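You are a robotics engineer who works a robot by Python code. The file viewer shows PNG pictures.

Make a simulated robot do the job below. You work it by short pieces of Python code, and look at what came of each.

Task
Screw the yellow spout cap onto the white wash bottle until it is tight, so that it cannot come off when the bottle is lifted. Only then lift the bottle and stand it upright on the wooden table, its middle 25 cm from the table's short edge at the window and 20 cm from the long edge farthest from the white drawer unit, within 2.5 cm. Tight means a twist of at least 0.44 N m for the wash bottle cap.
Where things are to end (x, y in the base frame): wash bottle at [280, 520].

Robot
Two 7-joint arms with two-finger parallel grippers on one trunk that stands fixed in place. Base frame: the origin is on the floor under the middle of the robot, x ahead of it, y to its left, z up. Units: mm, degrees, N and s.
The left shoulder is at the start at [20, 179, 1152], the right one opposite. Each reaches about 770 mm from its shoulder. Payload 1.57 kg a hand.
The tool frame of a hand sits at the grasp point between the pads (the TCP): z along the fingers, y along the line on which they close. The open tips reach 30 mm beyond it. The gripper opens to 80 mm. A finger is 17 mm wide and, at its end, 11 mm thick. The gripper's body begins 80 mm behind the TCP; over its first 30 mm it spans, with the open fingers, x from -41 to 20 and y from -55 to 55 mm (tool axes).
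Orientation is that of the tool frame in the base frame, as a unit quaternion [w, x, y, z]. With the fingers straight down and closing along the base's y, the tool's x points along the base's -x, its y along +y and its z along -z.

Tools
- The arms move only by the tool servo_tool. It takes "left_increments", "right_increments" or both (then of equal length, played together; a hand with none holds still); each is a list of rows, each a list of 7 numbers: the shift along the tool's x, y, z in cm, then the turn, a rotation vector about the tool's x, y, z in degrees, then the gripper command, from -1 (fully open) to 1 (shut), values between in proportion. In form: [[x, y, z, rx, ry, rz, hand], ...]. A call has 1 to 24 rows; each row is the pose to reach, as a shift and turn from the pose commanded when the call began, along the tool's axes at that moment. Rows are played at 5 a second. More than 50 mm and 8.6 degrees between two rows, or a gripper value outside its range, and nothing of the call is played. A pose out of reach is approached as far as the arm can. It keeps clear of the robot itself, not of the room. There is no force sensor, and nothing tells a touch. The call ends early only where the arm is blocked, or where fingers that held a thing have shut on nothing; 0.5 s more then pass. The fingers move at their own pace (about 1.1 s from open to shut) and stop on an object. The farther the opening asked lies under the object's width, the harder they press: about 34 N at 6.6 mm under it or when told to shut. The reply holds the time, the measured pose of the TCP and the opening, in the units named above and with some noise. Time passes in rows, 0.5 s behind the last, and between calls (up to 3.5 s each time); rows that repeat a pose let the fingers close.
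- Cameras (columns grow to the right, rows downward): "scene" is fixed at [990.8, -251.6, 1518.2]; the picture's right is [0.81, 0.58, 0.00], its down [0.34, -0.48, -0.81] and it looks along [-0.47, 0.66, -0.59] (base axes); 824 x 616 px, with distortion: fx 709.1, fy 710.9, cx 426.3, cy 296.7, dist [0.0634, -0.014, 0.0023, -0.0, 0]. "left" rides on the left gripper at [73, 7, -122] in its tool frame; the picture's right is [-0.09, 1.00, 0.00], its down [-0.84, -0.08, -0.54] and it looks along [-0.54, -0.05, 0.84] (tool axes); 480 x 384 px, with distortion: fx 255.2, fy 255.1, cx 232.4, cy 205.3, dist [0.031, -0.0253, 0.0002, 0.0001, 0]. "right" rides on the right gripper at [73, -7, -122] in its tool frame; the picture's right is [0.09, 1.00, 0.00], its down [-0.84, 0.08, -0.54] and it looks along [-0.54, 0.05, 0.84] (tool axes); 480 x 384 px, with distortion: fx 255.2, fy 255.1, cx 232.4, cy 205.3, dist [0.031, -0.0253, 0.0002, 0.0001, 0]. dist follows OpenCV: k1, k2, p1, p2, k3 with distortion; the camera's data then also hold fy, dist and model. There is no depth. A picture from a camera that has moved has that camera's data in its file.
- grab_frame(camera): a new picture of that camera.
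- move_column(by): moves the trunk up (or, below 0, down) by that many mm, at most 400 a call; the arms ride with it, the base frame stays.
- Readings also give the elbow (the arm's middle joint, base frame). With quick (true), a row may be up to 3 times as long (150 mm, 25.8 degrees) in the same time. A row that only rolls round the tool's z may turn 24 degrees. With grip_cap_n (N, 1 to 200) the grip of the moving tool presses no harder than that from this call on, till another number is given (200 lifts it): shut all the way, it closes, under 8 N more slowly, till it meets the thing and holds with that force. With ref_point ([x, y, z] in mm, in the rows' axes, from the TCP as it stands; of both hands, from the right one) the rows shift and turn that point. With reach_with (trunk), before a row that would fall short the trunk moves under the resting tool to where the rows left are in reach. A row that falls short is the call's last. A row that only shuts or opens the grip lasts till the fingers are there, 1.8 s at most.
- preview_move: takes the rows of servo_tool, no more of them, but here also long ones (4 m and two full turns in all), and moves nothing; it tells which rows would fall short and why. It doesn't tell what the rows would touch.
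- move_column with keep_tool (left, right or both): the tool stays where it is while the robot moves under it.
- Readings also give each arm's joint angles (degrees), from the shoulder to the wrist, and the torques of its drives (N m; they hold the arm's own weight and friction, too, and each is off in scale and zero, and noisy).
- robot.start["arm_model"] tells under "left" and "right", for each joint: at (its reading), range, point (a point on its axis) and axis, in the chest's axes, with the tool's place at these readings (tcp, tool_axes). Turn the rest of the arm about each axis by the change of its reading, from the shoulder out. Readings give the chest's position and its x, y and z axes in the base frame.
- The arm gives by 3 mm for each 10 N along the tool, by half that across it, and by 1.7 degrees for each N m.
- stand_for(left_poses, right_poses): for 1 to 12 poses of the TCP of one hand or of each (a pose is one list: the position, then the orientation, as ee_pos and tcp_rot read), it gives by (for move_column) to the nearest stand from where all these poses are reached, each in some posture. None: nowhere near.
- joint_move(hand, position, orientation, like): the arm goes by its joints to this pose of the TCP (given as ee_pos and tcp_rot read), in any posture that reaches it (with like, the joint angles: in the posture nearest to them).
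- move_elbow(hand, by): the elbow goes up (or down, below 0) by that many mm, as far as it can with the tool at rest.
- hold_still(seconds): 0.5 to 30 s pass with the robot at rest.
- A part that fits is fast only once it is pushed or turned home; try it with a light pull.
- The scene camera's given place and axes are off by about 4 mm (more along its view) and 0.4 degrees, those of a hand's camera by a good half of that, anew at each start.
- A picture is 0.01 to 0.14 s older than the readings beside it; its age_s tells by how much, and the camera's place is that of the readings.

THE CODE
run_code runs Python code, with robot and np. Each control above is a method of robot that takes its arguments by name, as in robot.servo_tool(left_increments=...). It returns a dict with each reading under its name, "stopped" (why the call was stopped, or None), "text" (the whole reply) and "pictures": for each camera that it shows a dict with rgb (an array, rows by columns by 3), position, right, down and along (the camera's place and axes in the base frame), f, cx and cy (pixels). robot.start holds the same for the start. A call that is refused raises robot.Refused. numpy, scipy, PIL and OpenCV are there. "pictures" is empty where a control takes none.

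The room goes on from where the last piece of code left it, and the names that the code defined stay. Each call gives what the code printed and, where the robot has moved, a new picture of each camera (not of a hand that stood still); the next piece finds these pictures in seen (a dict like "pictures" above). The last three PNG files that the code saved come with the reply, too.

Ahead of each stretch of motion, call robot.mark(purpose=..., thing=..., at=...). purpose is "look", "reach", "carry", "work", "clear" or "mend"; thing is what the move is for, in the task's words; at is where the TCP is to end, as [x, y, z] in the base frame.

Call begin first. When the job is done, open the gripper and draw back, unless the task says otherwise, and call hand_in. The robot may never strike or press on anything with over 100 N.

Request:
begin()

```text
The code runs in /workdir/runs/start0.
t: 0.0
left_ee_pos: [303.5, 367.1, 1126.4]
left_tcp_rot: [0.0, 0.0, 1.0, 0.0]
left_gripper_width: 80.0
left_joint angles: [2.4, 120.8, 10.3, 104.9, 123.0, -93.2, 18.1]
left_joint torques: [6.44, 10.55, 3.2, -3.24, 0.0, -0.01, -0.08]
left_elbow: [41.6, 427.8, 1306.6]
right_ee_pos: [397.6, 42.3, 1065.2]
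right_tcp_rot: [0.0, 0.001, 1.0, 0.0]
right_gripper_width: 80.0
right_joint angles: [103.6, 10.6, -83.9, 83.6, -77.5, 99.8, -105.2]
right_joint torques: [14.99, 0.73, 8.02, -0.61, -0.01, -0.11, 0.1]
right_elbow: [303.0, -207.6, 1221.4]
trunk travel left (down, up): [-205.0, 365.0]
chest position: [0.7, -1.5, 1152.2]
chest axes: [[1.0, -0.0002, 0.0], [0.0002, 1.0, 0.0], [0.0, 0.0, 1.0]]
at 0 s; pictures: scene, right, left
```

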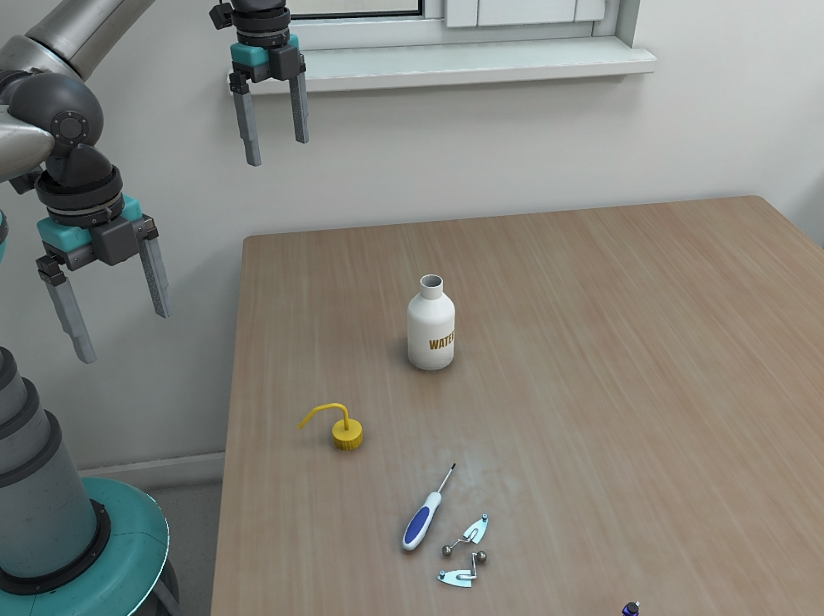

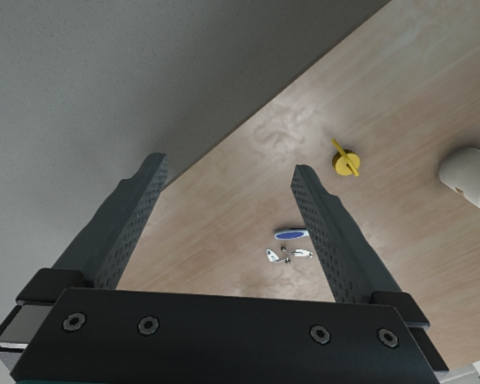

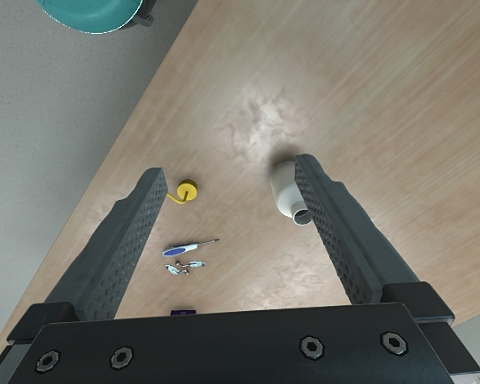

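```python
import cv2, json
from PIL import Image
s=robot.start
print(s.keys())
for k,v in s['pictures'].items():
    print(k,{a:(b if a!='rgb' else b.shape) for a,b in v.items()})
print(s['arm_model'])
print(s['text'])
def crop(p,box,sc,name):
    im=Image.fromarray(p['rgb']).crop(box); im=im.resize((im.width*sc,im.height*sc),Image.BICUBIC); im.save(name)
P0=s['pictures']
crop(P0['scene'],(280,260,480,460),5,'a.png')
crop(P0['left'],(150,130,330,250),6,'b.png')
crop(P0['right'],(310,120,480,230),6,'c.png')
```

```text
dict_keys(['stopped', 'text', 't', 'left_ee_pos', 'left_tcp_rot', 'left_gripper_width', 'left_joint angles', 'left_joint torques', 'left_elbow', 'right_ee_pos', 'right_tcp_rot', 'right_gripper_width', 'right_joint angles', 'right_joint torques', 'right_elbow', 'trunk travel left (down, up)', 'chest position', 'chest axes', 'pictures', 'arm_model'])
scene {'position': array([ 990.8, -251.6, 1518.2]), 'right': array([0.8128, 0.5825, 0.    ]), 'down': array([ 0.3411, -0.476 , -0.8106]), 'along': array([-0.4722,  0.6589, -0.5856]), 'f': 709.1, 'cx': 426.3, 'cy': 296.7, 'fy': 710.9, 'dist': array([ 0.0634, -0.014 ,  0.0023, -0.    ,  0.    ]), 'model': 'radial', 'age_s': 0.038, 'rgb': (616, 824, 3)}
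right {'position': array([ 326.2,   35.2, 1187. ]), 'right': array([-0.0891,  0.996 , -0.0013]), 'down': array([0.8369, 0.0756, 0.5421]), 'along': array([ 0.5401,  0.0472, -0.8402]), 'f': 255.2, 'cx': 232.4, 'cy': 205.3, 'fy': 255.1, 'dist': array([ 0.031 , -0.0253,  0.0002,  0.0001,  0.    ]), 'model': 'radial', 'age_s': 0.03, 'rgb': (384, 480, 3)}
left {'position': array([ 231.7,  373.3, 1247.3]), 'right': array([ 9.170e-02,  9.958e-01, -2.000e-04]), 'down': array([ 0.8361, -0.077 ,  0.5431]), 'along': array([ 0.5408, -0.05  , -0.8397]), 'f': 255.2, 'cx': 232.4, 'cy': 205.3, 'fy': 255.1, 'dist': array([ 0.031 , -0.0253,  0.0002,  0.0001,  0.    ]), 'model': 'radial', 'age_s': 0.03, 'rgb': (384, 480, 3)}
{'left': {'at': [2.36, 120.75, 10.33, 104.87, 122.98, -93.23, 18.09], 'range': [[-66.0, 170.0], [-23.0, 147.0], [-147.0, 147.0], [2.0, 144.0], [-164.0, 164.0], [-115.0, 115.0], [-172.0, 172.0]], 'point': [[20.0, 113.2, 0.0], [20.0, 179.2, 0.0], [18.2, 254.3, 44.6], [41.5, 426.9, 154.3], [129.7, 423.1, 174.6], [303.2, 366.6, 185.0], [303.2, 366.6, 130.0]], 'axis': [[0.0, -1.0, 0.0], [0.9991, 0.0, 0.0412], [0.0211, -0.8594, -0.5109], [0.2141, 0.503, -0.8373], [-0.9493, 0.3091, -0.057], [-0.3096, -0.9509, -0.0003], [-0.0007, -0.0001, 1.0]], 'slides': [False, False, False, False, False, False, False], 'tcp': [303.3, 366.6, -25.0], 'tool_axes': [[-1.0, -0.001, -0.0007], [-0.001, 1.0, 0.0001], [0.0007, 0.0001, -1.0]]}, 'right': {'at': [103.63, 10.65, -83.95, 83.62, -77.46, 99.81, -105.19], 'range': [[-66.0, 170.0], [-23.0, 147.0], [-147.0, 147.0], [2.0, 144.0], [-164.0, 164.0], [-115.0, 115.0], [-172.0, 172.0]], 'point': [[20.0, -113.2, 0.0], [20.0, -179.2, 0.0], [103.4, -195.4, 20.2], [302.5, -205.4, 71.5], [351.1, -131.9, 92.3], [398.5, 41.9, 123.4], [398.5, 41.9, 68.4]], 'axis':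 [[0.0, -1.0, 0.0], [0.2356, 0.0, -0.9719], [0.9551, -0.1848, 0.2315], [-0.2532, -0.1036, 0.9619], [0.259, 0.9507, 0.1706], [-0.9648, 0.2628, 0.0], [0.0, 0.0001, -1.0]], 'slides': [False, False, False, False, False, False, False], 'tcp': [398.5, 41.9, -86.6], 'tool_axes': [[-1.0, 0.0008, 0.0], [0.0008, 1.0, 0.0001], [0.0, 0.0001, -1.0]]}}
t: 0.0
left_ee_pos: [303.5, 367.1, 1126.4]
left_tcp_rot: [0.0, 0.0, 1.0, 0.0]
left_gripper_width: 80.0
left_joint angles: [2.4, 120.8, 10.3, 104.9, 123.0, -93.2, 18.1]
left_joint torques: [6.44, 10.55, 3.2, -3.24, 0.0, -0.01, -0.08]
left_elbow: [41.6, 427.8, 1306.6]
right_ee_pos: [397.6, 42.3, 1065.2]
right_tcp_rot: [0.0, 0.001, 1.0, 0.0]
right_gripper_width: 80.0
right_joint angles: [103.6, 10.6, -83.9, 83.6, -77.5, 99.8, -105.2]
right_joint torques: [14.99, 0.73, 8.02, -0.61, -0.01, -0.11, 0.1]
right_elbow: [303.0, -207.6, 1221.4]
trunk travel left (down, up): [-205.0, 365.0]
chest position: [0.7, -1.5, 1152.2]
chest axes: [[1.0, -0.0002, 0.0], [0.0002, 1.0, 0.0], [0.0, 0.0, 1.0]]
at 0 s; pictures: a.png, b.png, c.png
```

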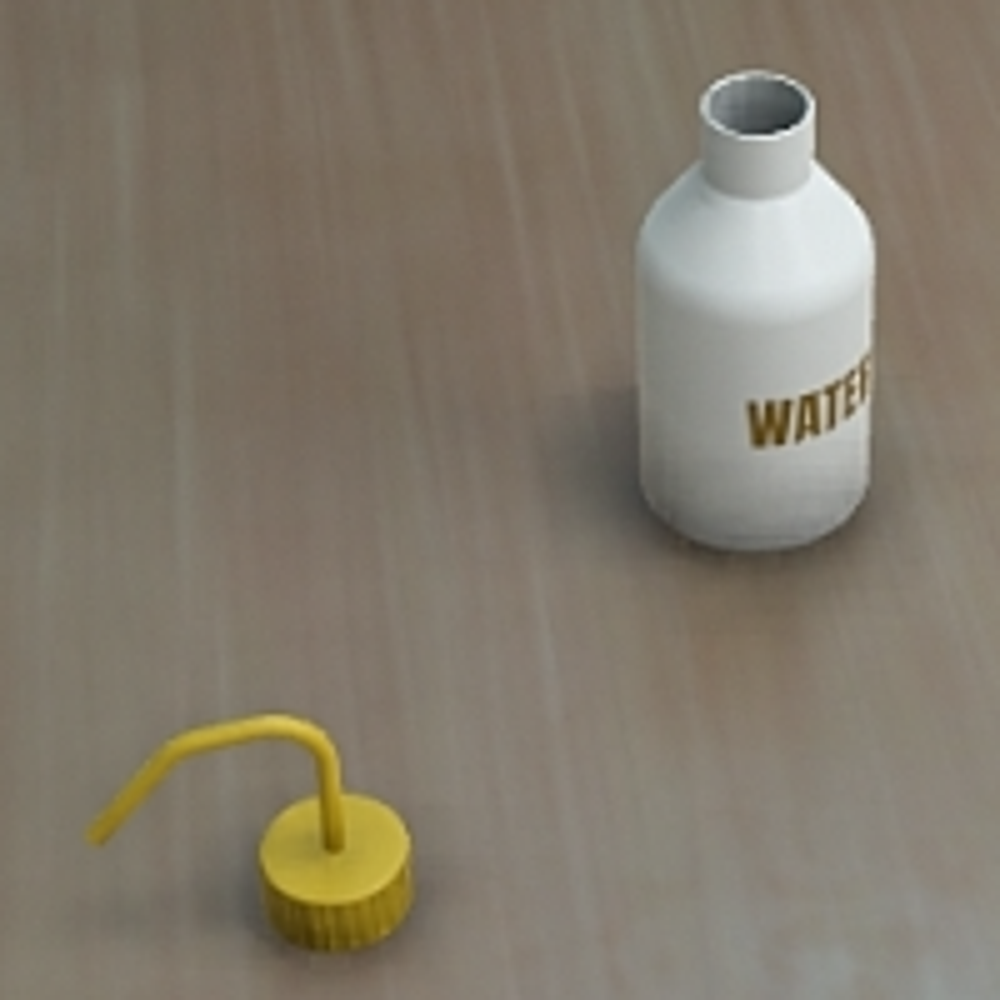

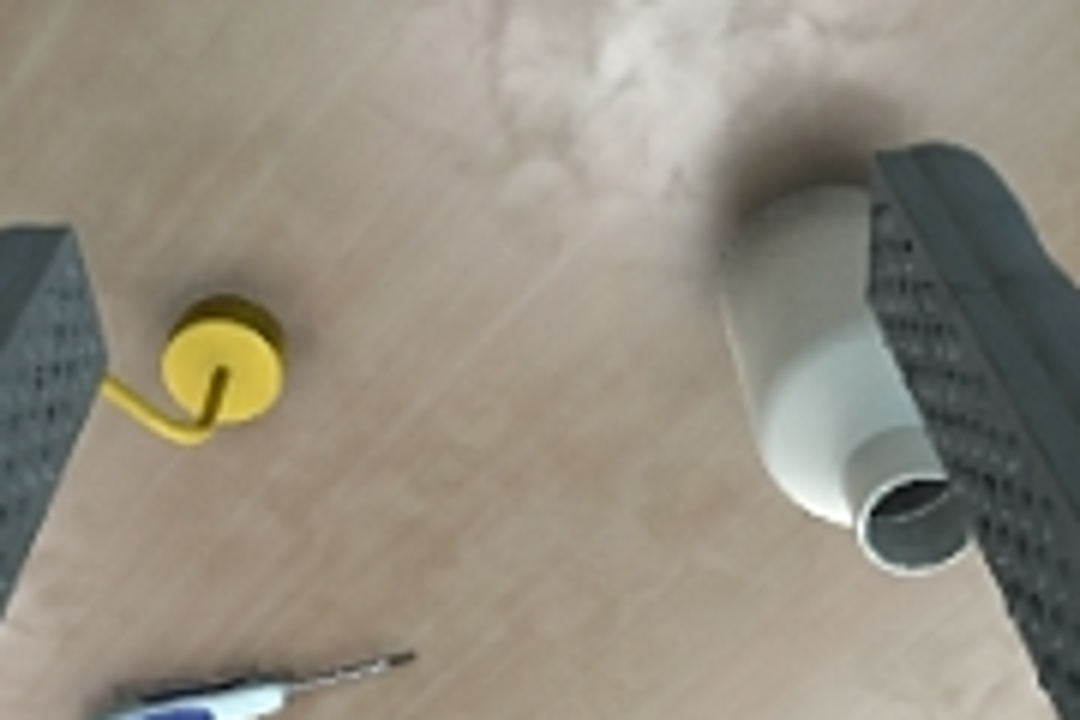

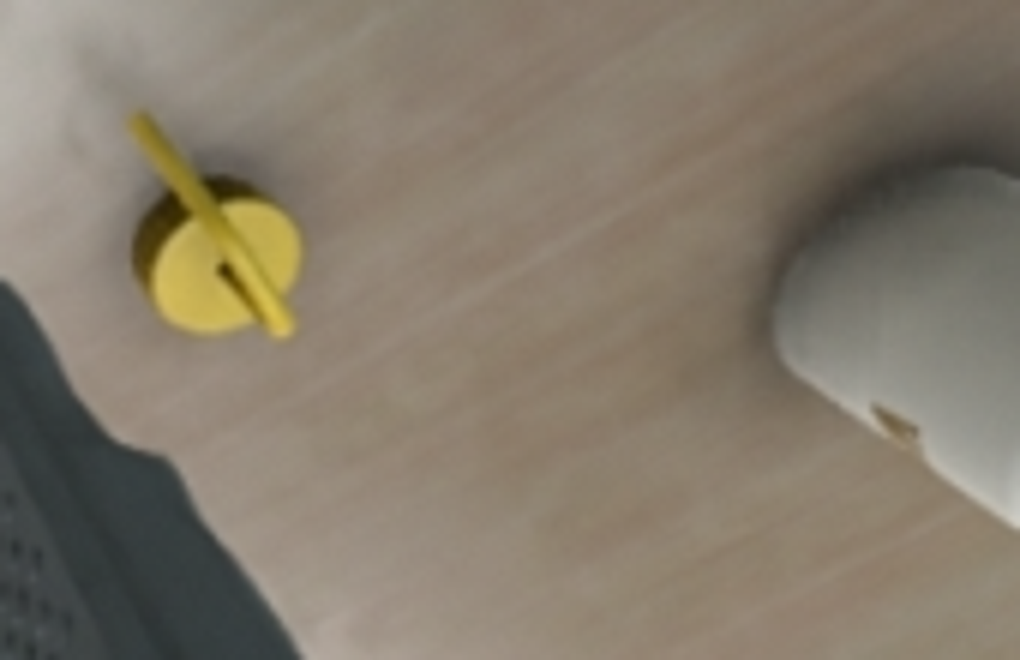

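```python
from scipy.spatial.transform import Rotation as Rot, Slerp
from scipy.optimize import least_squares
np.set_printoptions(precision=2,suppress=True,linewidth=160)
def KD(p): return np.array([[p['f'],0,p['cx']],[0,p.get('fy',p['f']),p['cy']],[0,0,1.]]),np.array(p['dist'],float)
def RC(p): return np.array([p['right'],p['down'],p['along']]).T
def ray(p,uv):
    K,D=KD(p); n=cv2.undistortPoints(np.array([[uv]],float),K,D)[0,0]
    d=RC(p)@np.array([n[0],n[1],1]); return np.array(p['position']),d/np.linalg.norm(d)
def proj(p,X):
    X=np.atleast_2d(np.array(X,float)); K,D=KD(p)
    c=(X-p['position'])@RC(p)
    return cv2.projectPoints(c.reshape(-1,1,3),np.zeros(3),np.zeros(3),K,D)[0].reshape(-1,2)
def tri(obs):
    A=np.zeros((3,3));b=np.zeros(3)
    for p,uv in obs:
        o,d=ray(p,uv);M=np.eye(3)-np.outer(d,d);A+=M;b+=M@o
    X=np.linalg.solve(A,b)
    return X,[ (proj(p,X)[0]-uv) for p,uv in obs]
def onz(p,uv,z):
    o,d=ray(p,uv);return o+d*(z-o[2])/d[2]
S,L,R_=P0['scene'],P0['left'],P0['right']
sa=lambda x,y:(280+x/5-.5,260+y/5-.5)
la=lambda x,y:(150+x/6-.5,130+y/6-.5)
ra=lambda x,y:(310+x/6-.5,120+y/6-.5)
print('captop',tri([(S,sa(336,849)),(L,la(222,371)),(R_,ra(226,266))]))
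print('tip',tri([(S,sa(95,838)),(R_,ra(138,120))]))
print('neck',tri([(S,sa(757,103)),(L,la(915,524))]))
print('screwdriver tip',tri([(S,(454.5,464)),(L,la(413,656))]))
for z in (740,750,760,770):
    print(z,[onz(S,uv,z) for uv in [(243,237),(760,194),(212,612)]], onz(L,(198,0),z),onz(L,(0,333),z),onz(R_,(390,0),z))
```

```text
captop (array([489.16, 251.78, 777.9 ]), [array([-1.75,  2.35]), array([-0.18, -0.38]), array([2.41, 1.41])])
tip (array([443.47, 205.35, 795.22]), [array([-1.77,  1.9 ]), array([2.12, 0.88])])
neck (array([482.55, 465.46, 911.72]), [array([-1.56,  1.24]), array([1.56, 1.1 ])])
screwdriver tip (array([639.59, 302.09, 763.41]), [array([-1.06,  0.55]), array([0.53, 0.36])])
740 [array([-76.53, 573.45, 740.  ]), array([ 752.83, 1401.27,  740.  ]), array([522.05, -20.09, 740.  ])] [176.55 324.81 740.  ] [1011.28 -510.85  740.  ] [261.39 245.   740.  ]
750 [array([-62.82, 562.85, 750.  ]), array([ 755.89, 1380.03,  750.  ]), array([528.07, -23.07, 750.  ])] [177.64 325.77 750.  ] [ 995.91 -493.42  750.  ] [262.84 240.31 750.  ]
760 [array([-49.1 , 552.25, 760.  ]), array([ 758.95, 1358.79,  760.  ]), array([534.1 , -26.04, 760.  ])] [178.73 326.72 760.  ] [ 980.54 -475.99  760.  ] [264.29 235.61 760.  ]
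770 [array([-35.39, 541.64, 770.  ]), array([ 762.01, 1337.55,  770.  ]), array([540.12, -29.02, 770.  ])] [179.81 327.68 770.  ] [ 965.18 -458.56  770.  ] [265.74 230.92 770.  ]
at 0 s; pictures: none, as the robot has not moved
```

```python
def q2R(q): return Rot.from_quat([q[1],q[2],q[3],q[0]]).as_matrix()
def R2q(R):
    q=Rot.from_matrix(R).as_quat(); return [float(q[3]),float(q[0]),float(q[1]),float(q[2])]
def pose(r,h): return np.array(r[h+'_ee_pos'],float),q2R(r[h+'_tcp_rot'])
def overlay(p,box,sc,name,pts=(),curves=(),gain=1.0):
    im=Image.fromarray(np.clip(p['rgb']*gain,0,255).astype(np.uint8)).crop(box); im=np.array(im.resize((im.width*sc,im.height*sc),Image.BICUBIC))
    f=lambda uv:(np.array(uv)+.5-box[:2])*sc-.5
    for X in pts:
        u=f(proj(p,X)[0]); cv2.circle(im,(int(round(u[0])),int(round(u[1]))),2,(255,0,0),-1)
    for C in curves:
        for uv in proj(p,C):
            u=f(uv); cv2.circle(im,(int(round(u[0])),int(round(u[1]))),1,(255,0,0),-1)
    if name: Image.fromarray(im).save(name)
    return im
def tips(r,h):
    p,R=pose(r,h); w=r[h+'_gripper_width']/2
    return [p+R@np.array([x,y,30]) for x in(-8.5,8.5) for y in(-w,w)]
overlay(S,(20,100,340,380),4,'a.png',tips(s,'left')+tips(s,'right'))
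a=overlay(L,(120,140,340,210),6,None,tips(s,'left'),gain=1.5)
b=overlay(R_,(120,140,340,210),6,None,tips(s,'right'),gain=1.5)
Image.fromarray(np.vstack([a,b])).save('b.png')
def Rdown(phi):
    a=np.radians(phi); x=np.array([np.cos(a),np.sin(a),0]); z=np.array([0,0,-1.]); return np.array([x,np.cross(z,x),z]).T
def Rside(az,pitch):
    a,b=np.radians([az,pitch]); z=np.array([np.cos(a)*np.cos(b),np.sin(a)*np.cos(b),-np.sin(b)]); x=np.array([np.cos(a)*np.sin(b),np.sin(a)*np.sin(b),np.cos(b)]); return np.array([x,np.cross(z,x),z]).T
PZ=lambda p,R:[float(v) for v in p]+R2q(R)
for B in [(482,465),(440,430),(400,400),(380,385),(360,360)]:
    az=np.degrees(np.arctan2(B[1]+179,B[0]-20)); R=Rside(az,12)
    r=robot.stand_for(left_poses=[PZ([B[0],B[1],925],Rdown(200))],right_poses=[PZ(np.array([B[0],B[1],820])-10*R[:,2],R)])
    print(B,r['text'])
print(robot.stand_for(right_poses=[PZ([489,252,792],Rdown(225))])['text'])
g=robot.grab_frame(camera='scene'); print(g['text'],g.keys())
```

```text
(482, 465) by: None
(440, 430) by: None
(400, 400) by: -100.0
(380, 385) by: -200.0
(360, 360) by: -200.0
by: None
taken dict_keys(['stopped', 'text', 'taken', 'pictures'])
at 0 s; pictures: scene, a.png, b.png
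```

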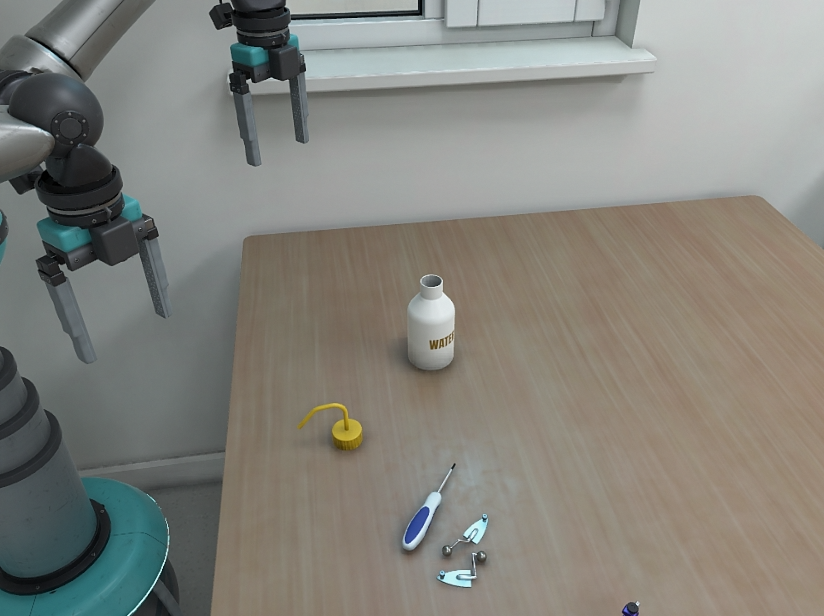

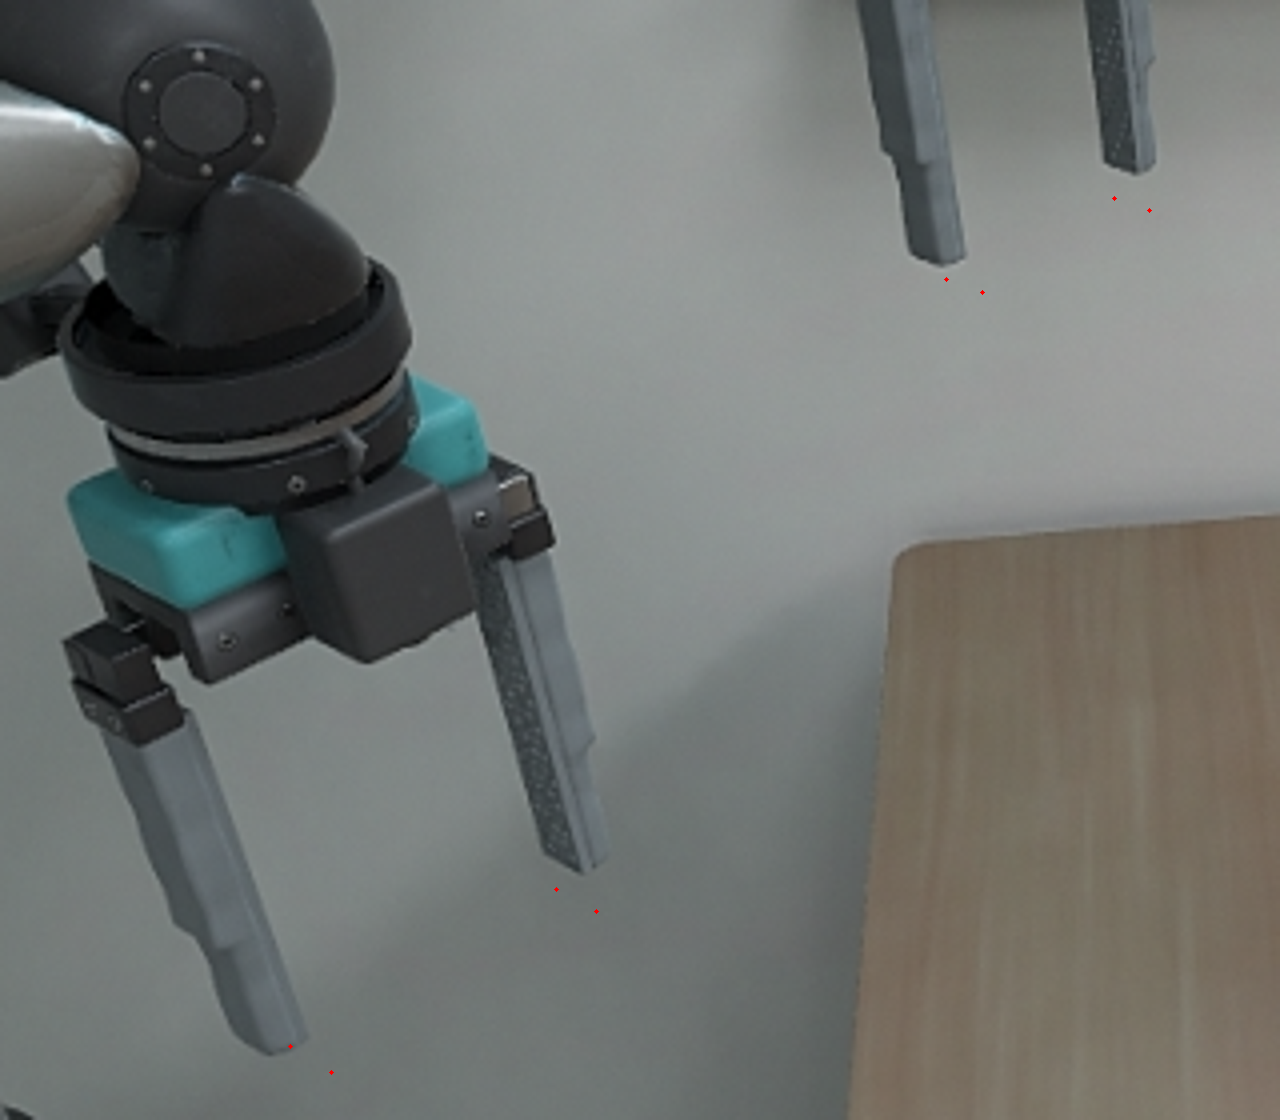

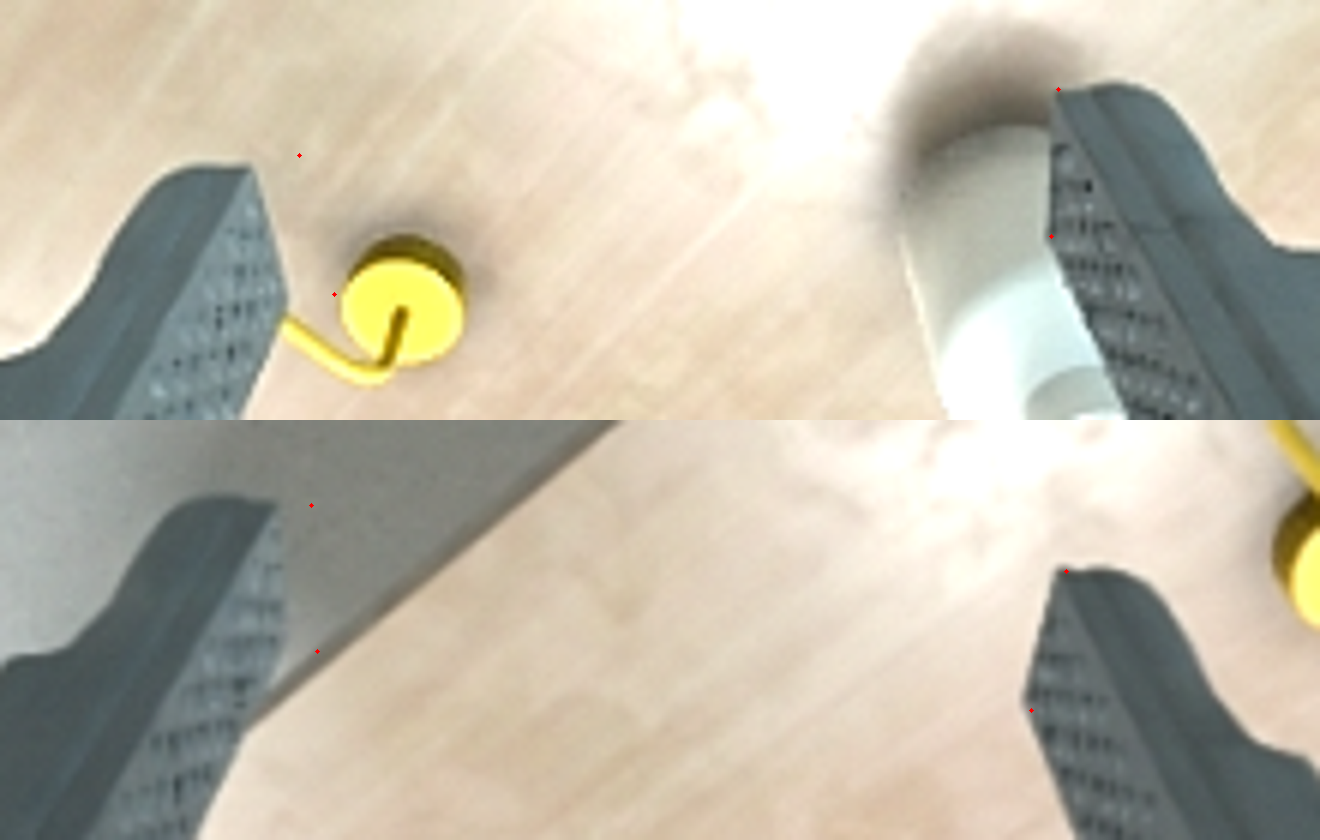

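```python
AM=s['arm_model']
def fk(h,q,cz=1152.2,full=False):
    m=AM[h]; R=np.eye(3); t=np.zeros(3); pts=[]
    for i in range(7):
        p=np.array(m['point'][i]); a=np.array(m['axis'][i]); a/=np.linalg.norm(a)
        pts.append(R@p+t)
        Ri=Rot.from_rotvec(a*np.radians(q[i]-m['at'][i])).as_matrix()
        t=t+R@(p-Ri@p); R=R@Ri
    off=np.array([0,0,cz])
    P=R@np.array(m['tcp'])+t+off; RR=R@np.array(m['tool_axes']).T
    return (P,RR,np.array(pts)+off) if full else (P,RR)
def ik(h,p,R,q0,cz=1152.2,w=0.02):
    rg=np.array(AM[h]['range']); q0=np.clip(np.array(q0,float),rg[:,0]+.5,rg[:,1]-.5)
    def f(q):
        P,RR=fk(h,q,cz); return np.r_[P-p,np.degrees(Rot.from_matrix(R.T@RR).as_rotvec())*3,w*(q-q0)]
    r=least_squares(f,q0,bounds=(rg[:,0],rg[:,1])); return r.x,np.linalg.norm(r.fun[:6])
qL=s['left_joint angles'];qR=s['right_joint angles']
for j4 in (2,10,20,30,40,50):
    q=list(qL);q[3]=j4;P,RR,pts=fk('left',q,full=True);print(j4,np.linalg.norm(pts[5]-pts[1]))
for cz in (1152,1100,1050,1000):
    print('cz',cz)
    print(' neck',ik('left',[482,465,915],Rdown(130),qL,cz))
    print(' cap',ik('left',[489,252,792],Rdown(225),qL,cz))
    for B in [(400,400),(370,380)]:
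        az=np.degrees(np.arctan2(B[1]+179,B[0]-20)); R=Rside(az,12)
        print(' L',B,ik('left',[*B,925],Rdown(200),qL,cz))
        q,e=ik('right',np.array([*B,820])-10*R[:,2],R,qR,cz);print(' R',B,q,e,fk('right',q,cz,True)[2][3])
def avg(cam,n=8):
    ps=[robot.grab_frame(camera=cam)['pictures'][cam] for i in range(n)]
    p=dict(ps[0]); p['rgb']=np.mean([x['rgb'] for x in ps],0).round().astype(np.uint8)
    for k in('position','right','down','along'): p[k]=np.mean([x[k] for x in ps],0)
    p['sd']=np.std([x['position'] for x in ps],0)
    return p
A0={c:avg(c) for c in('scene','left','right')}
for c in A0: print(c,A0[c]['position'],A0[c]['sd'],A0[c]['along']*100)
crop(A0['scene'],(380,450,520,600),6,'a.png')
crop(A0['left'],(150,225,230,290),12,'b.png')
crop(A0['right'],(255,215,335,280),12,'c.png')
```

```text
2 560.97247159763
10 562.8737135444393
20 561.4002109222944
30 555.6609130241575
40 545.6997133599122
50 531.5928159277676
cz 1152
 neck (array([-66.  , 144.84,   0.68,  47.74, 164.  , -61.8 , -75.16]), np.float64(5.74770602523753))
 cap (array([-66.  , 147.  ,  19.72,  89.11, 122.03, -29.73,  72.93]), np.float64(49.17245675211509))
 L (400, 400) (array([-43.57, 125.63,  14.49,  88.85, 120.22, -59.25,  28.66]), np.float64(0.008561288790063237))
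 R (400, 400) [ 43.32 -23.   -89.95  45.8  -50.7  -16.44 -79.56] 19.471111049468117 [196.32 -39.4  964.99]
 L (370, 380) (array([-36.25, 121.96,  11.16,  99.94, 113.6 , -59.03,  36.76]), np.float64(0.008693755412373147))
 R (370, 380) [ 31.92 -21.44 -77.26  51.7  -50.57 -14.14 -99.87] 0.03230037853950196 [163.22 -47.08 933.75]
cz 1100
 neck (array([-66.  , 137.12,  27.16,  41.57, 136.99, -76.53, -67.17]), np.float64(0.08883667303398532))
 cap (array([-66.  , 147.  ,  26.67,  82.97, 124.3 , -43.3 ,  69.92]), np.float64(21.13022829419283))
 L (400, 400) (array([-35.96, 126.06,  14.32,  88.5 , 122.  , -66.77,  27.77]), np.float64(0.007956281933329907))
 R (400, 400) [ 48.4  -23.   -89.95  52.67 -31.75 -21.59 -94.73] 5.469605400008067 [212.19 -39.4  929.34]
 L (370, 380) (array([-28.  , 122.52,  10.95,  99.6 , 116.83, -66.79,  35.22]), np.float64(0.006723042890474234))
 R (370, 380) [  44.5   -17.38  -89.11   65.16  -28.3   -26.91 -103.38] 0.03606601463278588 [209.17 -65.27 908.06]
cz 1050
 neck (array([-62.58, 137.73,  30.93,  37.72, 133.48, -84.31, -67.51]), np.float64(0.08306250367365203))
 cap (array([-66.  , 147.  ,  34.46,  76.48, 124.34, -57.6 ,  68.23]), np.float64(1.4532056515280305))
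 L (400, 400) (array([-30.39, 127.6 ,  14.87,  86.26, 124.62, -73.83,  26.25]), np.float64(0.008145014699425515))
 R (400, 400) [  56.    -22.17  -91.44   60.74  -17.18  -28.61 -101.72] 0.03650510692253204 [234.32 -43.16 904.52]
 L (370, 380) (array([-22.1 , 124.36,  11.65,  97.43, 120.76, -73.76,  33.22]), np.float64(0.005376753740801027))
 R (370, 380) [  55.19  -16.18  -93.42   74.09  -16.55  -35.1  -102.89] 0.03657352620269044 [242.17 -70.95 893.39]
cz 1000
 neck (array([-61.51, 141.53,  30.82,  27.8 , 135.08, -92.79, -71.33]), np.float64(0.14058795073320104))
 cap (array([-59.9 , 147.  ,  34.48,  76.66, 126.97, -63.5 ,  67.07]), np.float64(0.01926398749306399))
 L (400, 400) (array([-26.6 , 130.08,  16.04,  82.09, 127.69, -80.81,  24.12]), np.float64(0.009439247300741593))
 R (400, 400) [  44.6   -23.    -64.35   67.43 -164.     29.68   17.45] 21.1826236443136 [209.92 -41.96 824.79]
 L (370, 380) (array([-18.17, 127.16,  13.15,  93.42, 124.96, -80.49,  30.79]), np.float64(0.005191411206944542))
 R (370, 380) [  28.59  -23.    -55.29   79.59 -164.     34.89   -1.92] 20.985638552896233 [158.04 -44.02 780.28]
scene [ 990.8 -251.6 1518.2] [0. 0. 0.] [-47.22  65.89 -58.56]
left [ 231.7  373.3 1247.3] [0. 0. 0.] [ 54.08  -5.   -83.97]
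right [ 326.2   35.2 1187. ] [0. 0. 0.] [ 54.01   4.72 -84.02]
at 0 s; pictures: a.png, b.png, c.png
```

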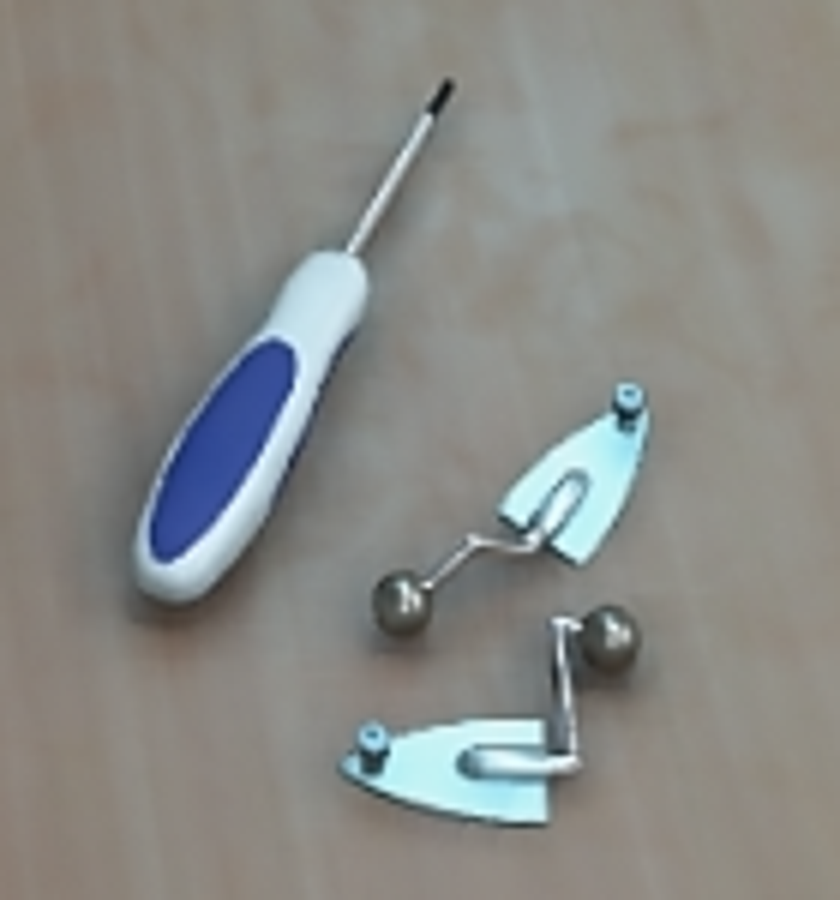

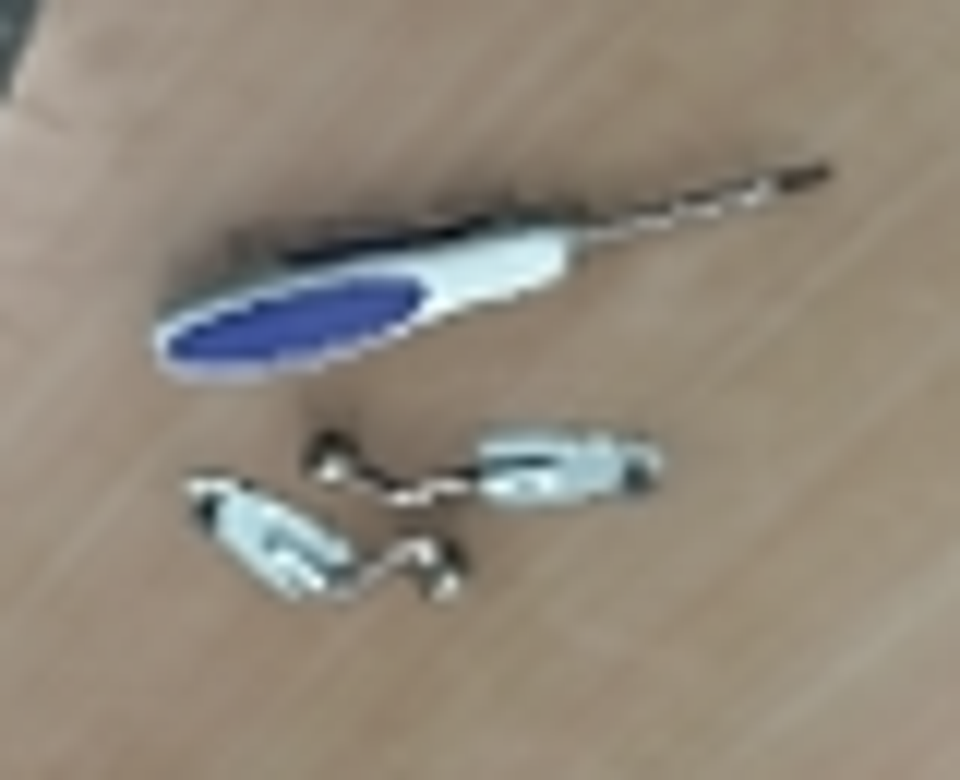

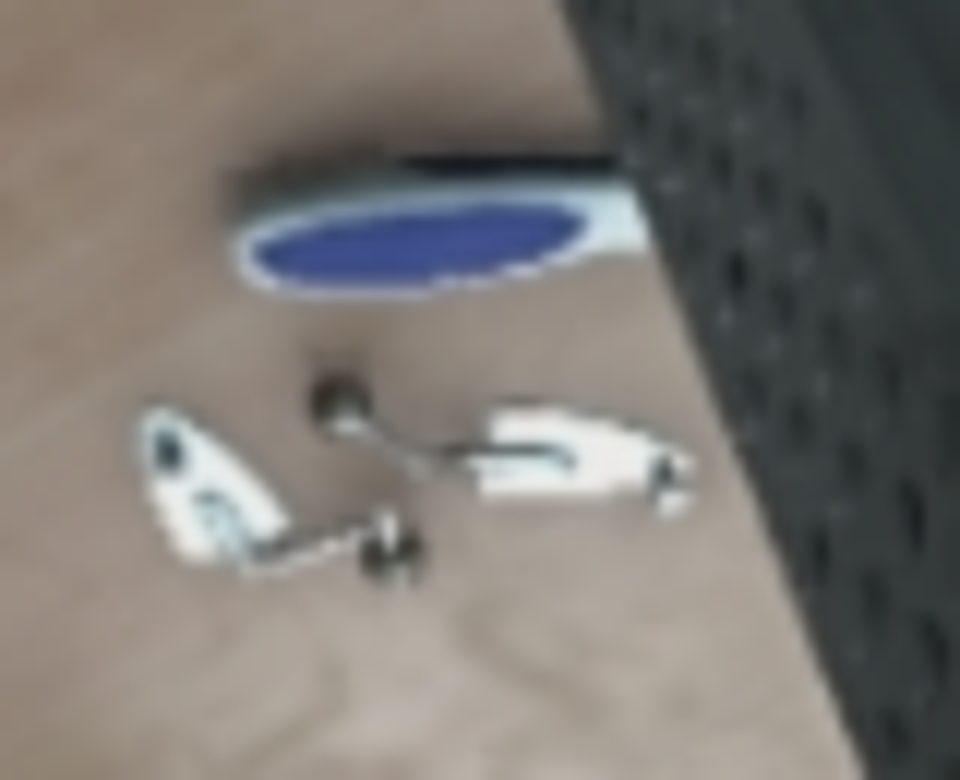

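```python
def cv_(x0,y0,sc): return lambda x,y:(x0+(x+.5)/sc-.5,y0+(y+.5)/sc-.5)
s1=cv_(380,450,6);l1=cv_(150,225,12);r1=cv_(255,215,12);s2=cv_(20,100,4);f2=cv_(120,140,6)
sa=cv_(280,260,5);la=cv_(150,130,6);ra=cv_(310,120,6)
def corr(p,c):
    q=dict(p); R=RC(p); q['position']=np.array(p['position'])+R@c[:3]; R2=R@Rot.from_rotvec(np.radians(c[3:6])).as_matrix()
    q['right'],q['down'],q['along']=R2.T; return q
def bluec(p,box):
    im=p['rgb'][box[1]:box[3],box[0]:box[2]].astype(float); m=np.clip((im[...,2]-im[...,1]-15)/25,0,1); yy,xx=np.mgrid[box[1]:box[3],box[0]:box[2]]
    return ((m*xx).sum()/m.sum(),(m*yy).sum()/m.sum())
S,L,R_=A0['scene'],A0['left'],A0['right']
feats={'cap':[('scene',S,sa(336,849)),('left',L,la(222,371)),('right',R_,ra(226,266))],
'tip':[('scene',S,sa(95,838)),('right',R_,ra(138,118))],
'neck':[('scene',S,sa(757,103)),('left',L,la(915,524))],
'sd':[('scene',S,s1(449,82)),('left',L,l1(830,171))],
'b1':[('scene',S,s1(401,604)),('left',L,l1(332,455)),('right',R_,r1(340,402))],
'b2':[('scene',S,s1(610,638)),('left',L,l1(440,568)),('right',R_,r1(392,554))],
'blue':[('scene',S,bluec(S,(400,500,432,548))),('left',L,bluec(L,(160,247,190,258))),('right',R_,bluec(R_,(272,231,306,241)))],
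'p1':[('scene',S,s1(628,402)),('left',L,l1(636,477)),('right',R_,r1(665,475))],
'p2':[('scene',S,s1(373,750)),('left',L,l1(206,513)),('right',R_,r1(166,452))]}
# finger tip obs: cam,pic,reading,hand,(sx,sy),uv
fobs=[('scene',S,s,'right',(1,1),s2(542,850)),('scene',S,s,'right',(-1,1),s2(584,874)),('scene',S,s,'right',(-1,-1),s2(308,1038)),
('scene',S,s,'left',(1,1),s2(1103,163)),('scene',S,s,'left',(-1,1),s2(1138,175)),('scene',S,s,'left',(-1,-1),s2(966,255)),
('left',L,s,'left',(1,1),f2(1057,91)),('left',L,s,'left',(-1,1),f2(1049,238)),('left',L,s,'left',(1,-1),f2(251,165)),('left',L,s,'left',(-1,-1),f2(290,303)),
('right',R_,s,'right',(1,1),f2(1058,570-420)),('right',R_,s,'right',(-1,1),f2(1022,706-420)),('right',R_,s,'right',(1,-1),f2(276,503-420))]
def unpack(x): return {'scene':x[0:6],'left':x[6:12],'right':x[12:18]},x[18:21],x[21:].reshape(-1,3)
def res(x):
    C,fp,X=unpack(x); r=[]
    for c,sg in(('scene',[4,4,6,.4,.4,.4]),('left',[2,2,3,.25,.25,.25]),('right',[2,2,3,.25,.25,.25])): r+=list(C[c]/sg)
    r+=list((fp-[8.5,0,30])/[.5,2,1.5])
    for (k,obs),Xi in zip(feats.items(),X):
        for c,p,uv in obs: r+=list((proj(corr(p,C[c]),Xi)[0]-uv)/.4)
    for c,p,rd,h,(sx,sy),uv in fobs:
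        P,R=pose(rd,h); r+=list((proj(corr(p,C[c]),P+R@[sx*fp[0],sy*(rd[h+'_gripper_width']/2+fp[1]),fp[2]])[0]-uv)/.7)
    return np.array(r)
x0=np.r_[np.zeros(18),8.5,0,30,np.concatenate([tri([(p,uv) for c,p,uv in o])[0] for o in feats.values()])]
sol=least_squares(res,x0); C,fp,X=unpack(sol.x); sd=np.sqrt(np.diag(np.linalg.inv(sol.jac.T@sol.jac)))
print(C,fp);print(dict(zip(feats,X)));print(sol.fun);print(sd)
for h,p in(('left',L),('right',R_)):
    P,R=pose(s,h);print(R.T@(p['position']-P))
```

```text
{'scene': array([ 1.21,  4.35,  3.25, -0.34,  0.12,  0.01]), 'left': array([ 1.93, -0.03,  3.46,  0.18,  0.17,  0.23]), 'right': array([ 2.21,  0.13, -0.55, -0.27, -0.02,  0.06])} [ 8.36  1.21 28.8 ]
{'cap': array([493.51, 254.91, 768.44]), 'tip': array([447.15, 208.97, 784.26]), 'neck': array([487.55, 468.37, 900.91]), 'sd': array([643.98, 304.21, 752.68]), 'b1': array([711.27, 185.49, 755.46]), 'b2': array([749.42, 203.25, 755.65]), 'blue': array([664.22, 188.99, 764.05]), 'p1': array([723.7 , 251.62, 756.65]), 'p2': array([725.26, 154.84, 757.11])}
[ 0.3   1.09  0.54 -0.84  0.3   0.03  0.97 -0.02  1.15  0.71  0.7   0.9   1.1   0.06 -0.18 -1.07 -0.08  0.22 -0.29  0.6  -0.8  -0.33 -0.07  0.48 -0.31 -0.23
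  0.45  0.16 -0.17 -0.24 -0.13 -0.4   0.32  0.44  0.32  0.14 -0.07 -0.24 -0.16  0.2  -0.14 -0.25 -0.3  -0.21  0.02 -0.24  0.07  0.62  0.26 -0.17  0.06  0.85
 -0.52 -0.99 -0.22 -0.63 -0.72 -0.43  0.54  0.05 -0.2   0.99  0.75 -0.12  0.09  0.14  0.23  0.17 -0.05  0.43  0.49 -0.38 -0.29 -0.19  0.13  0.33 -0.49  0.3
 -0.6  -0.15  0.83 -0.44  0.1  -0.07  0.26  0.46 -0.4   0.05  0.17 -0.05 -0.17  0.48  0.08  0.1  -0.09]
[2.8  2.56 2.22 0.15 0.17 0.14 0.54 0.77 1.42 0.15 0.15 0.16 0.55 0.83 1.49 0.18 0.15 0.16 0.18 0.3  1.19 0.98 1.05 2.   0.94 1.08 2.14 0.9  1.1  1.7  1.28
 1.35 2.19 1.36 1.21 2.2  1.43 1.3  2.26 1.25 1.13 2.11 1.37 1.35 2.22 1.39 1.18 2.22]
[  71.8    6.2 -120.9]
[  71.39   -7.24 -121.8 ]
at 0 s; pictures: none, as the robot has not moved
```

```python
CAL=C
Sc=corr(S,C['scene']);Lc=corr(L,C['left']);Rc=corr(R_,C['right'])
def circ(c,r,n=48,R=np.eye(3)):
    a=np.linspace(0,2*np.pi,n,endpoint=False); return np.array(c)+(np.c_[r*np.cos(a),r*np.sin(a),0*a])@R.T
B0=np.array([487.5,468.4]);C0=np.array([493.5,254.9])
def botc(B,zt=748,zn=901): return [circ([*B,zn],17),circ([*B,zn-22],17),circ([*B,zt+6],36),circ([*B,zt+102],36)]
cs=botc(B0)+[circ([*C0,768.4],21.5),circ([*C0,748],21.5)]
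overlay(Sc,(395,265,470,380),9,'a.png',curves=cs)
overlay(Sc,(290,390,375,460),12,'b.png',curves=cs,pts=[[*C0,z] for z in range(768,830,10)]+[[*(C0-.707*r),818] for r in range(0,70,10)])
overlay(Lc,(150,130,330,250),6,'c.png',curves=cs)
```

```text
at 0 s; pictures: a.png, b.png, c.png
```

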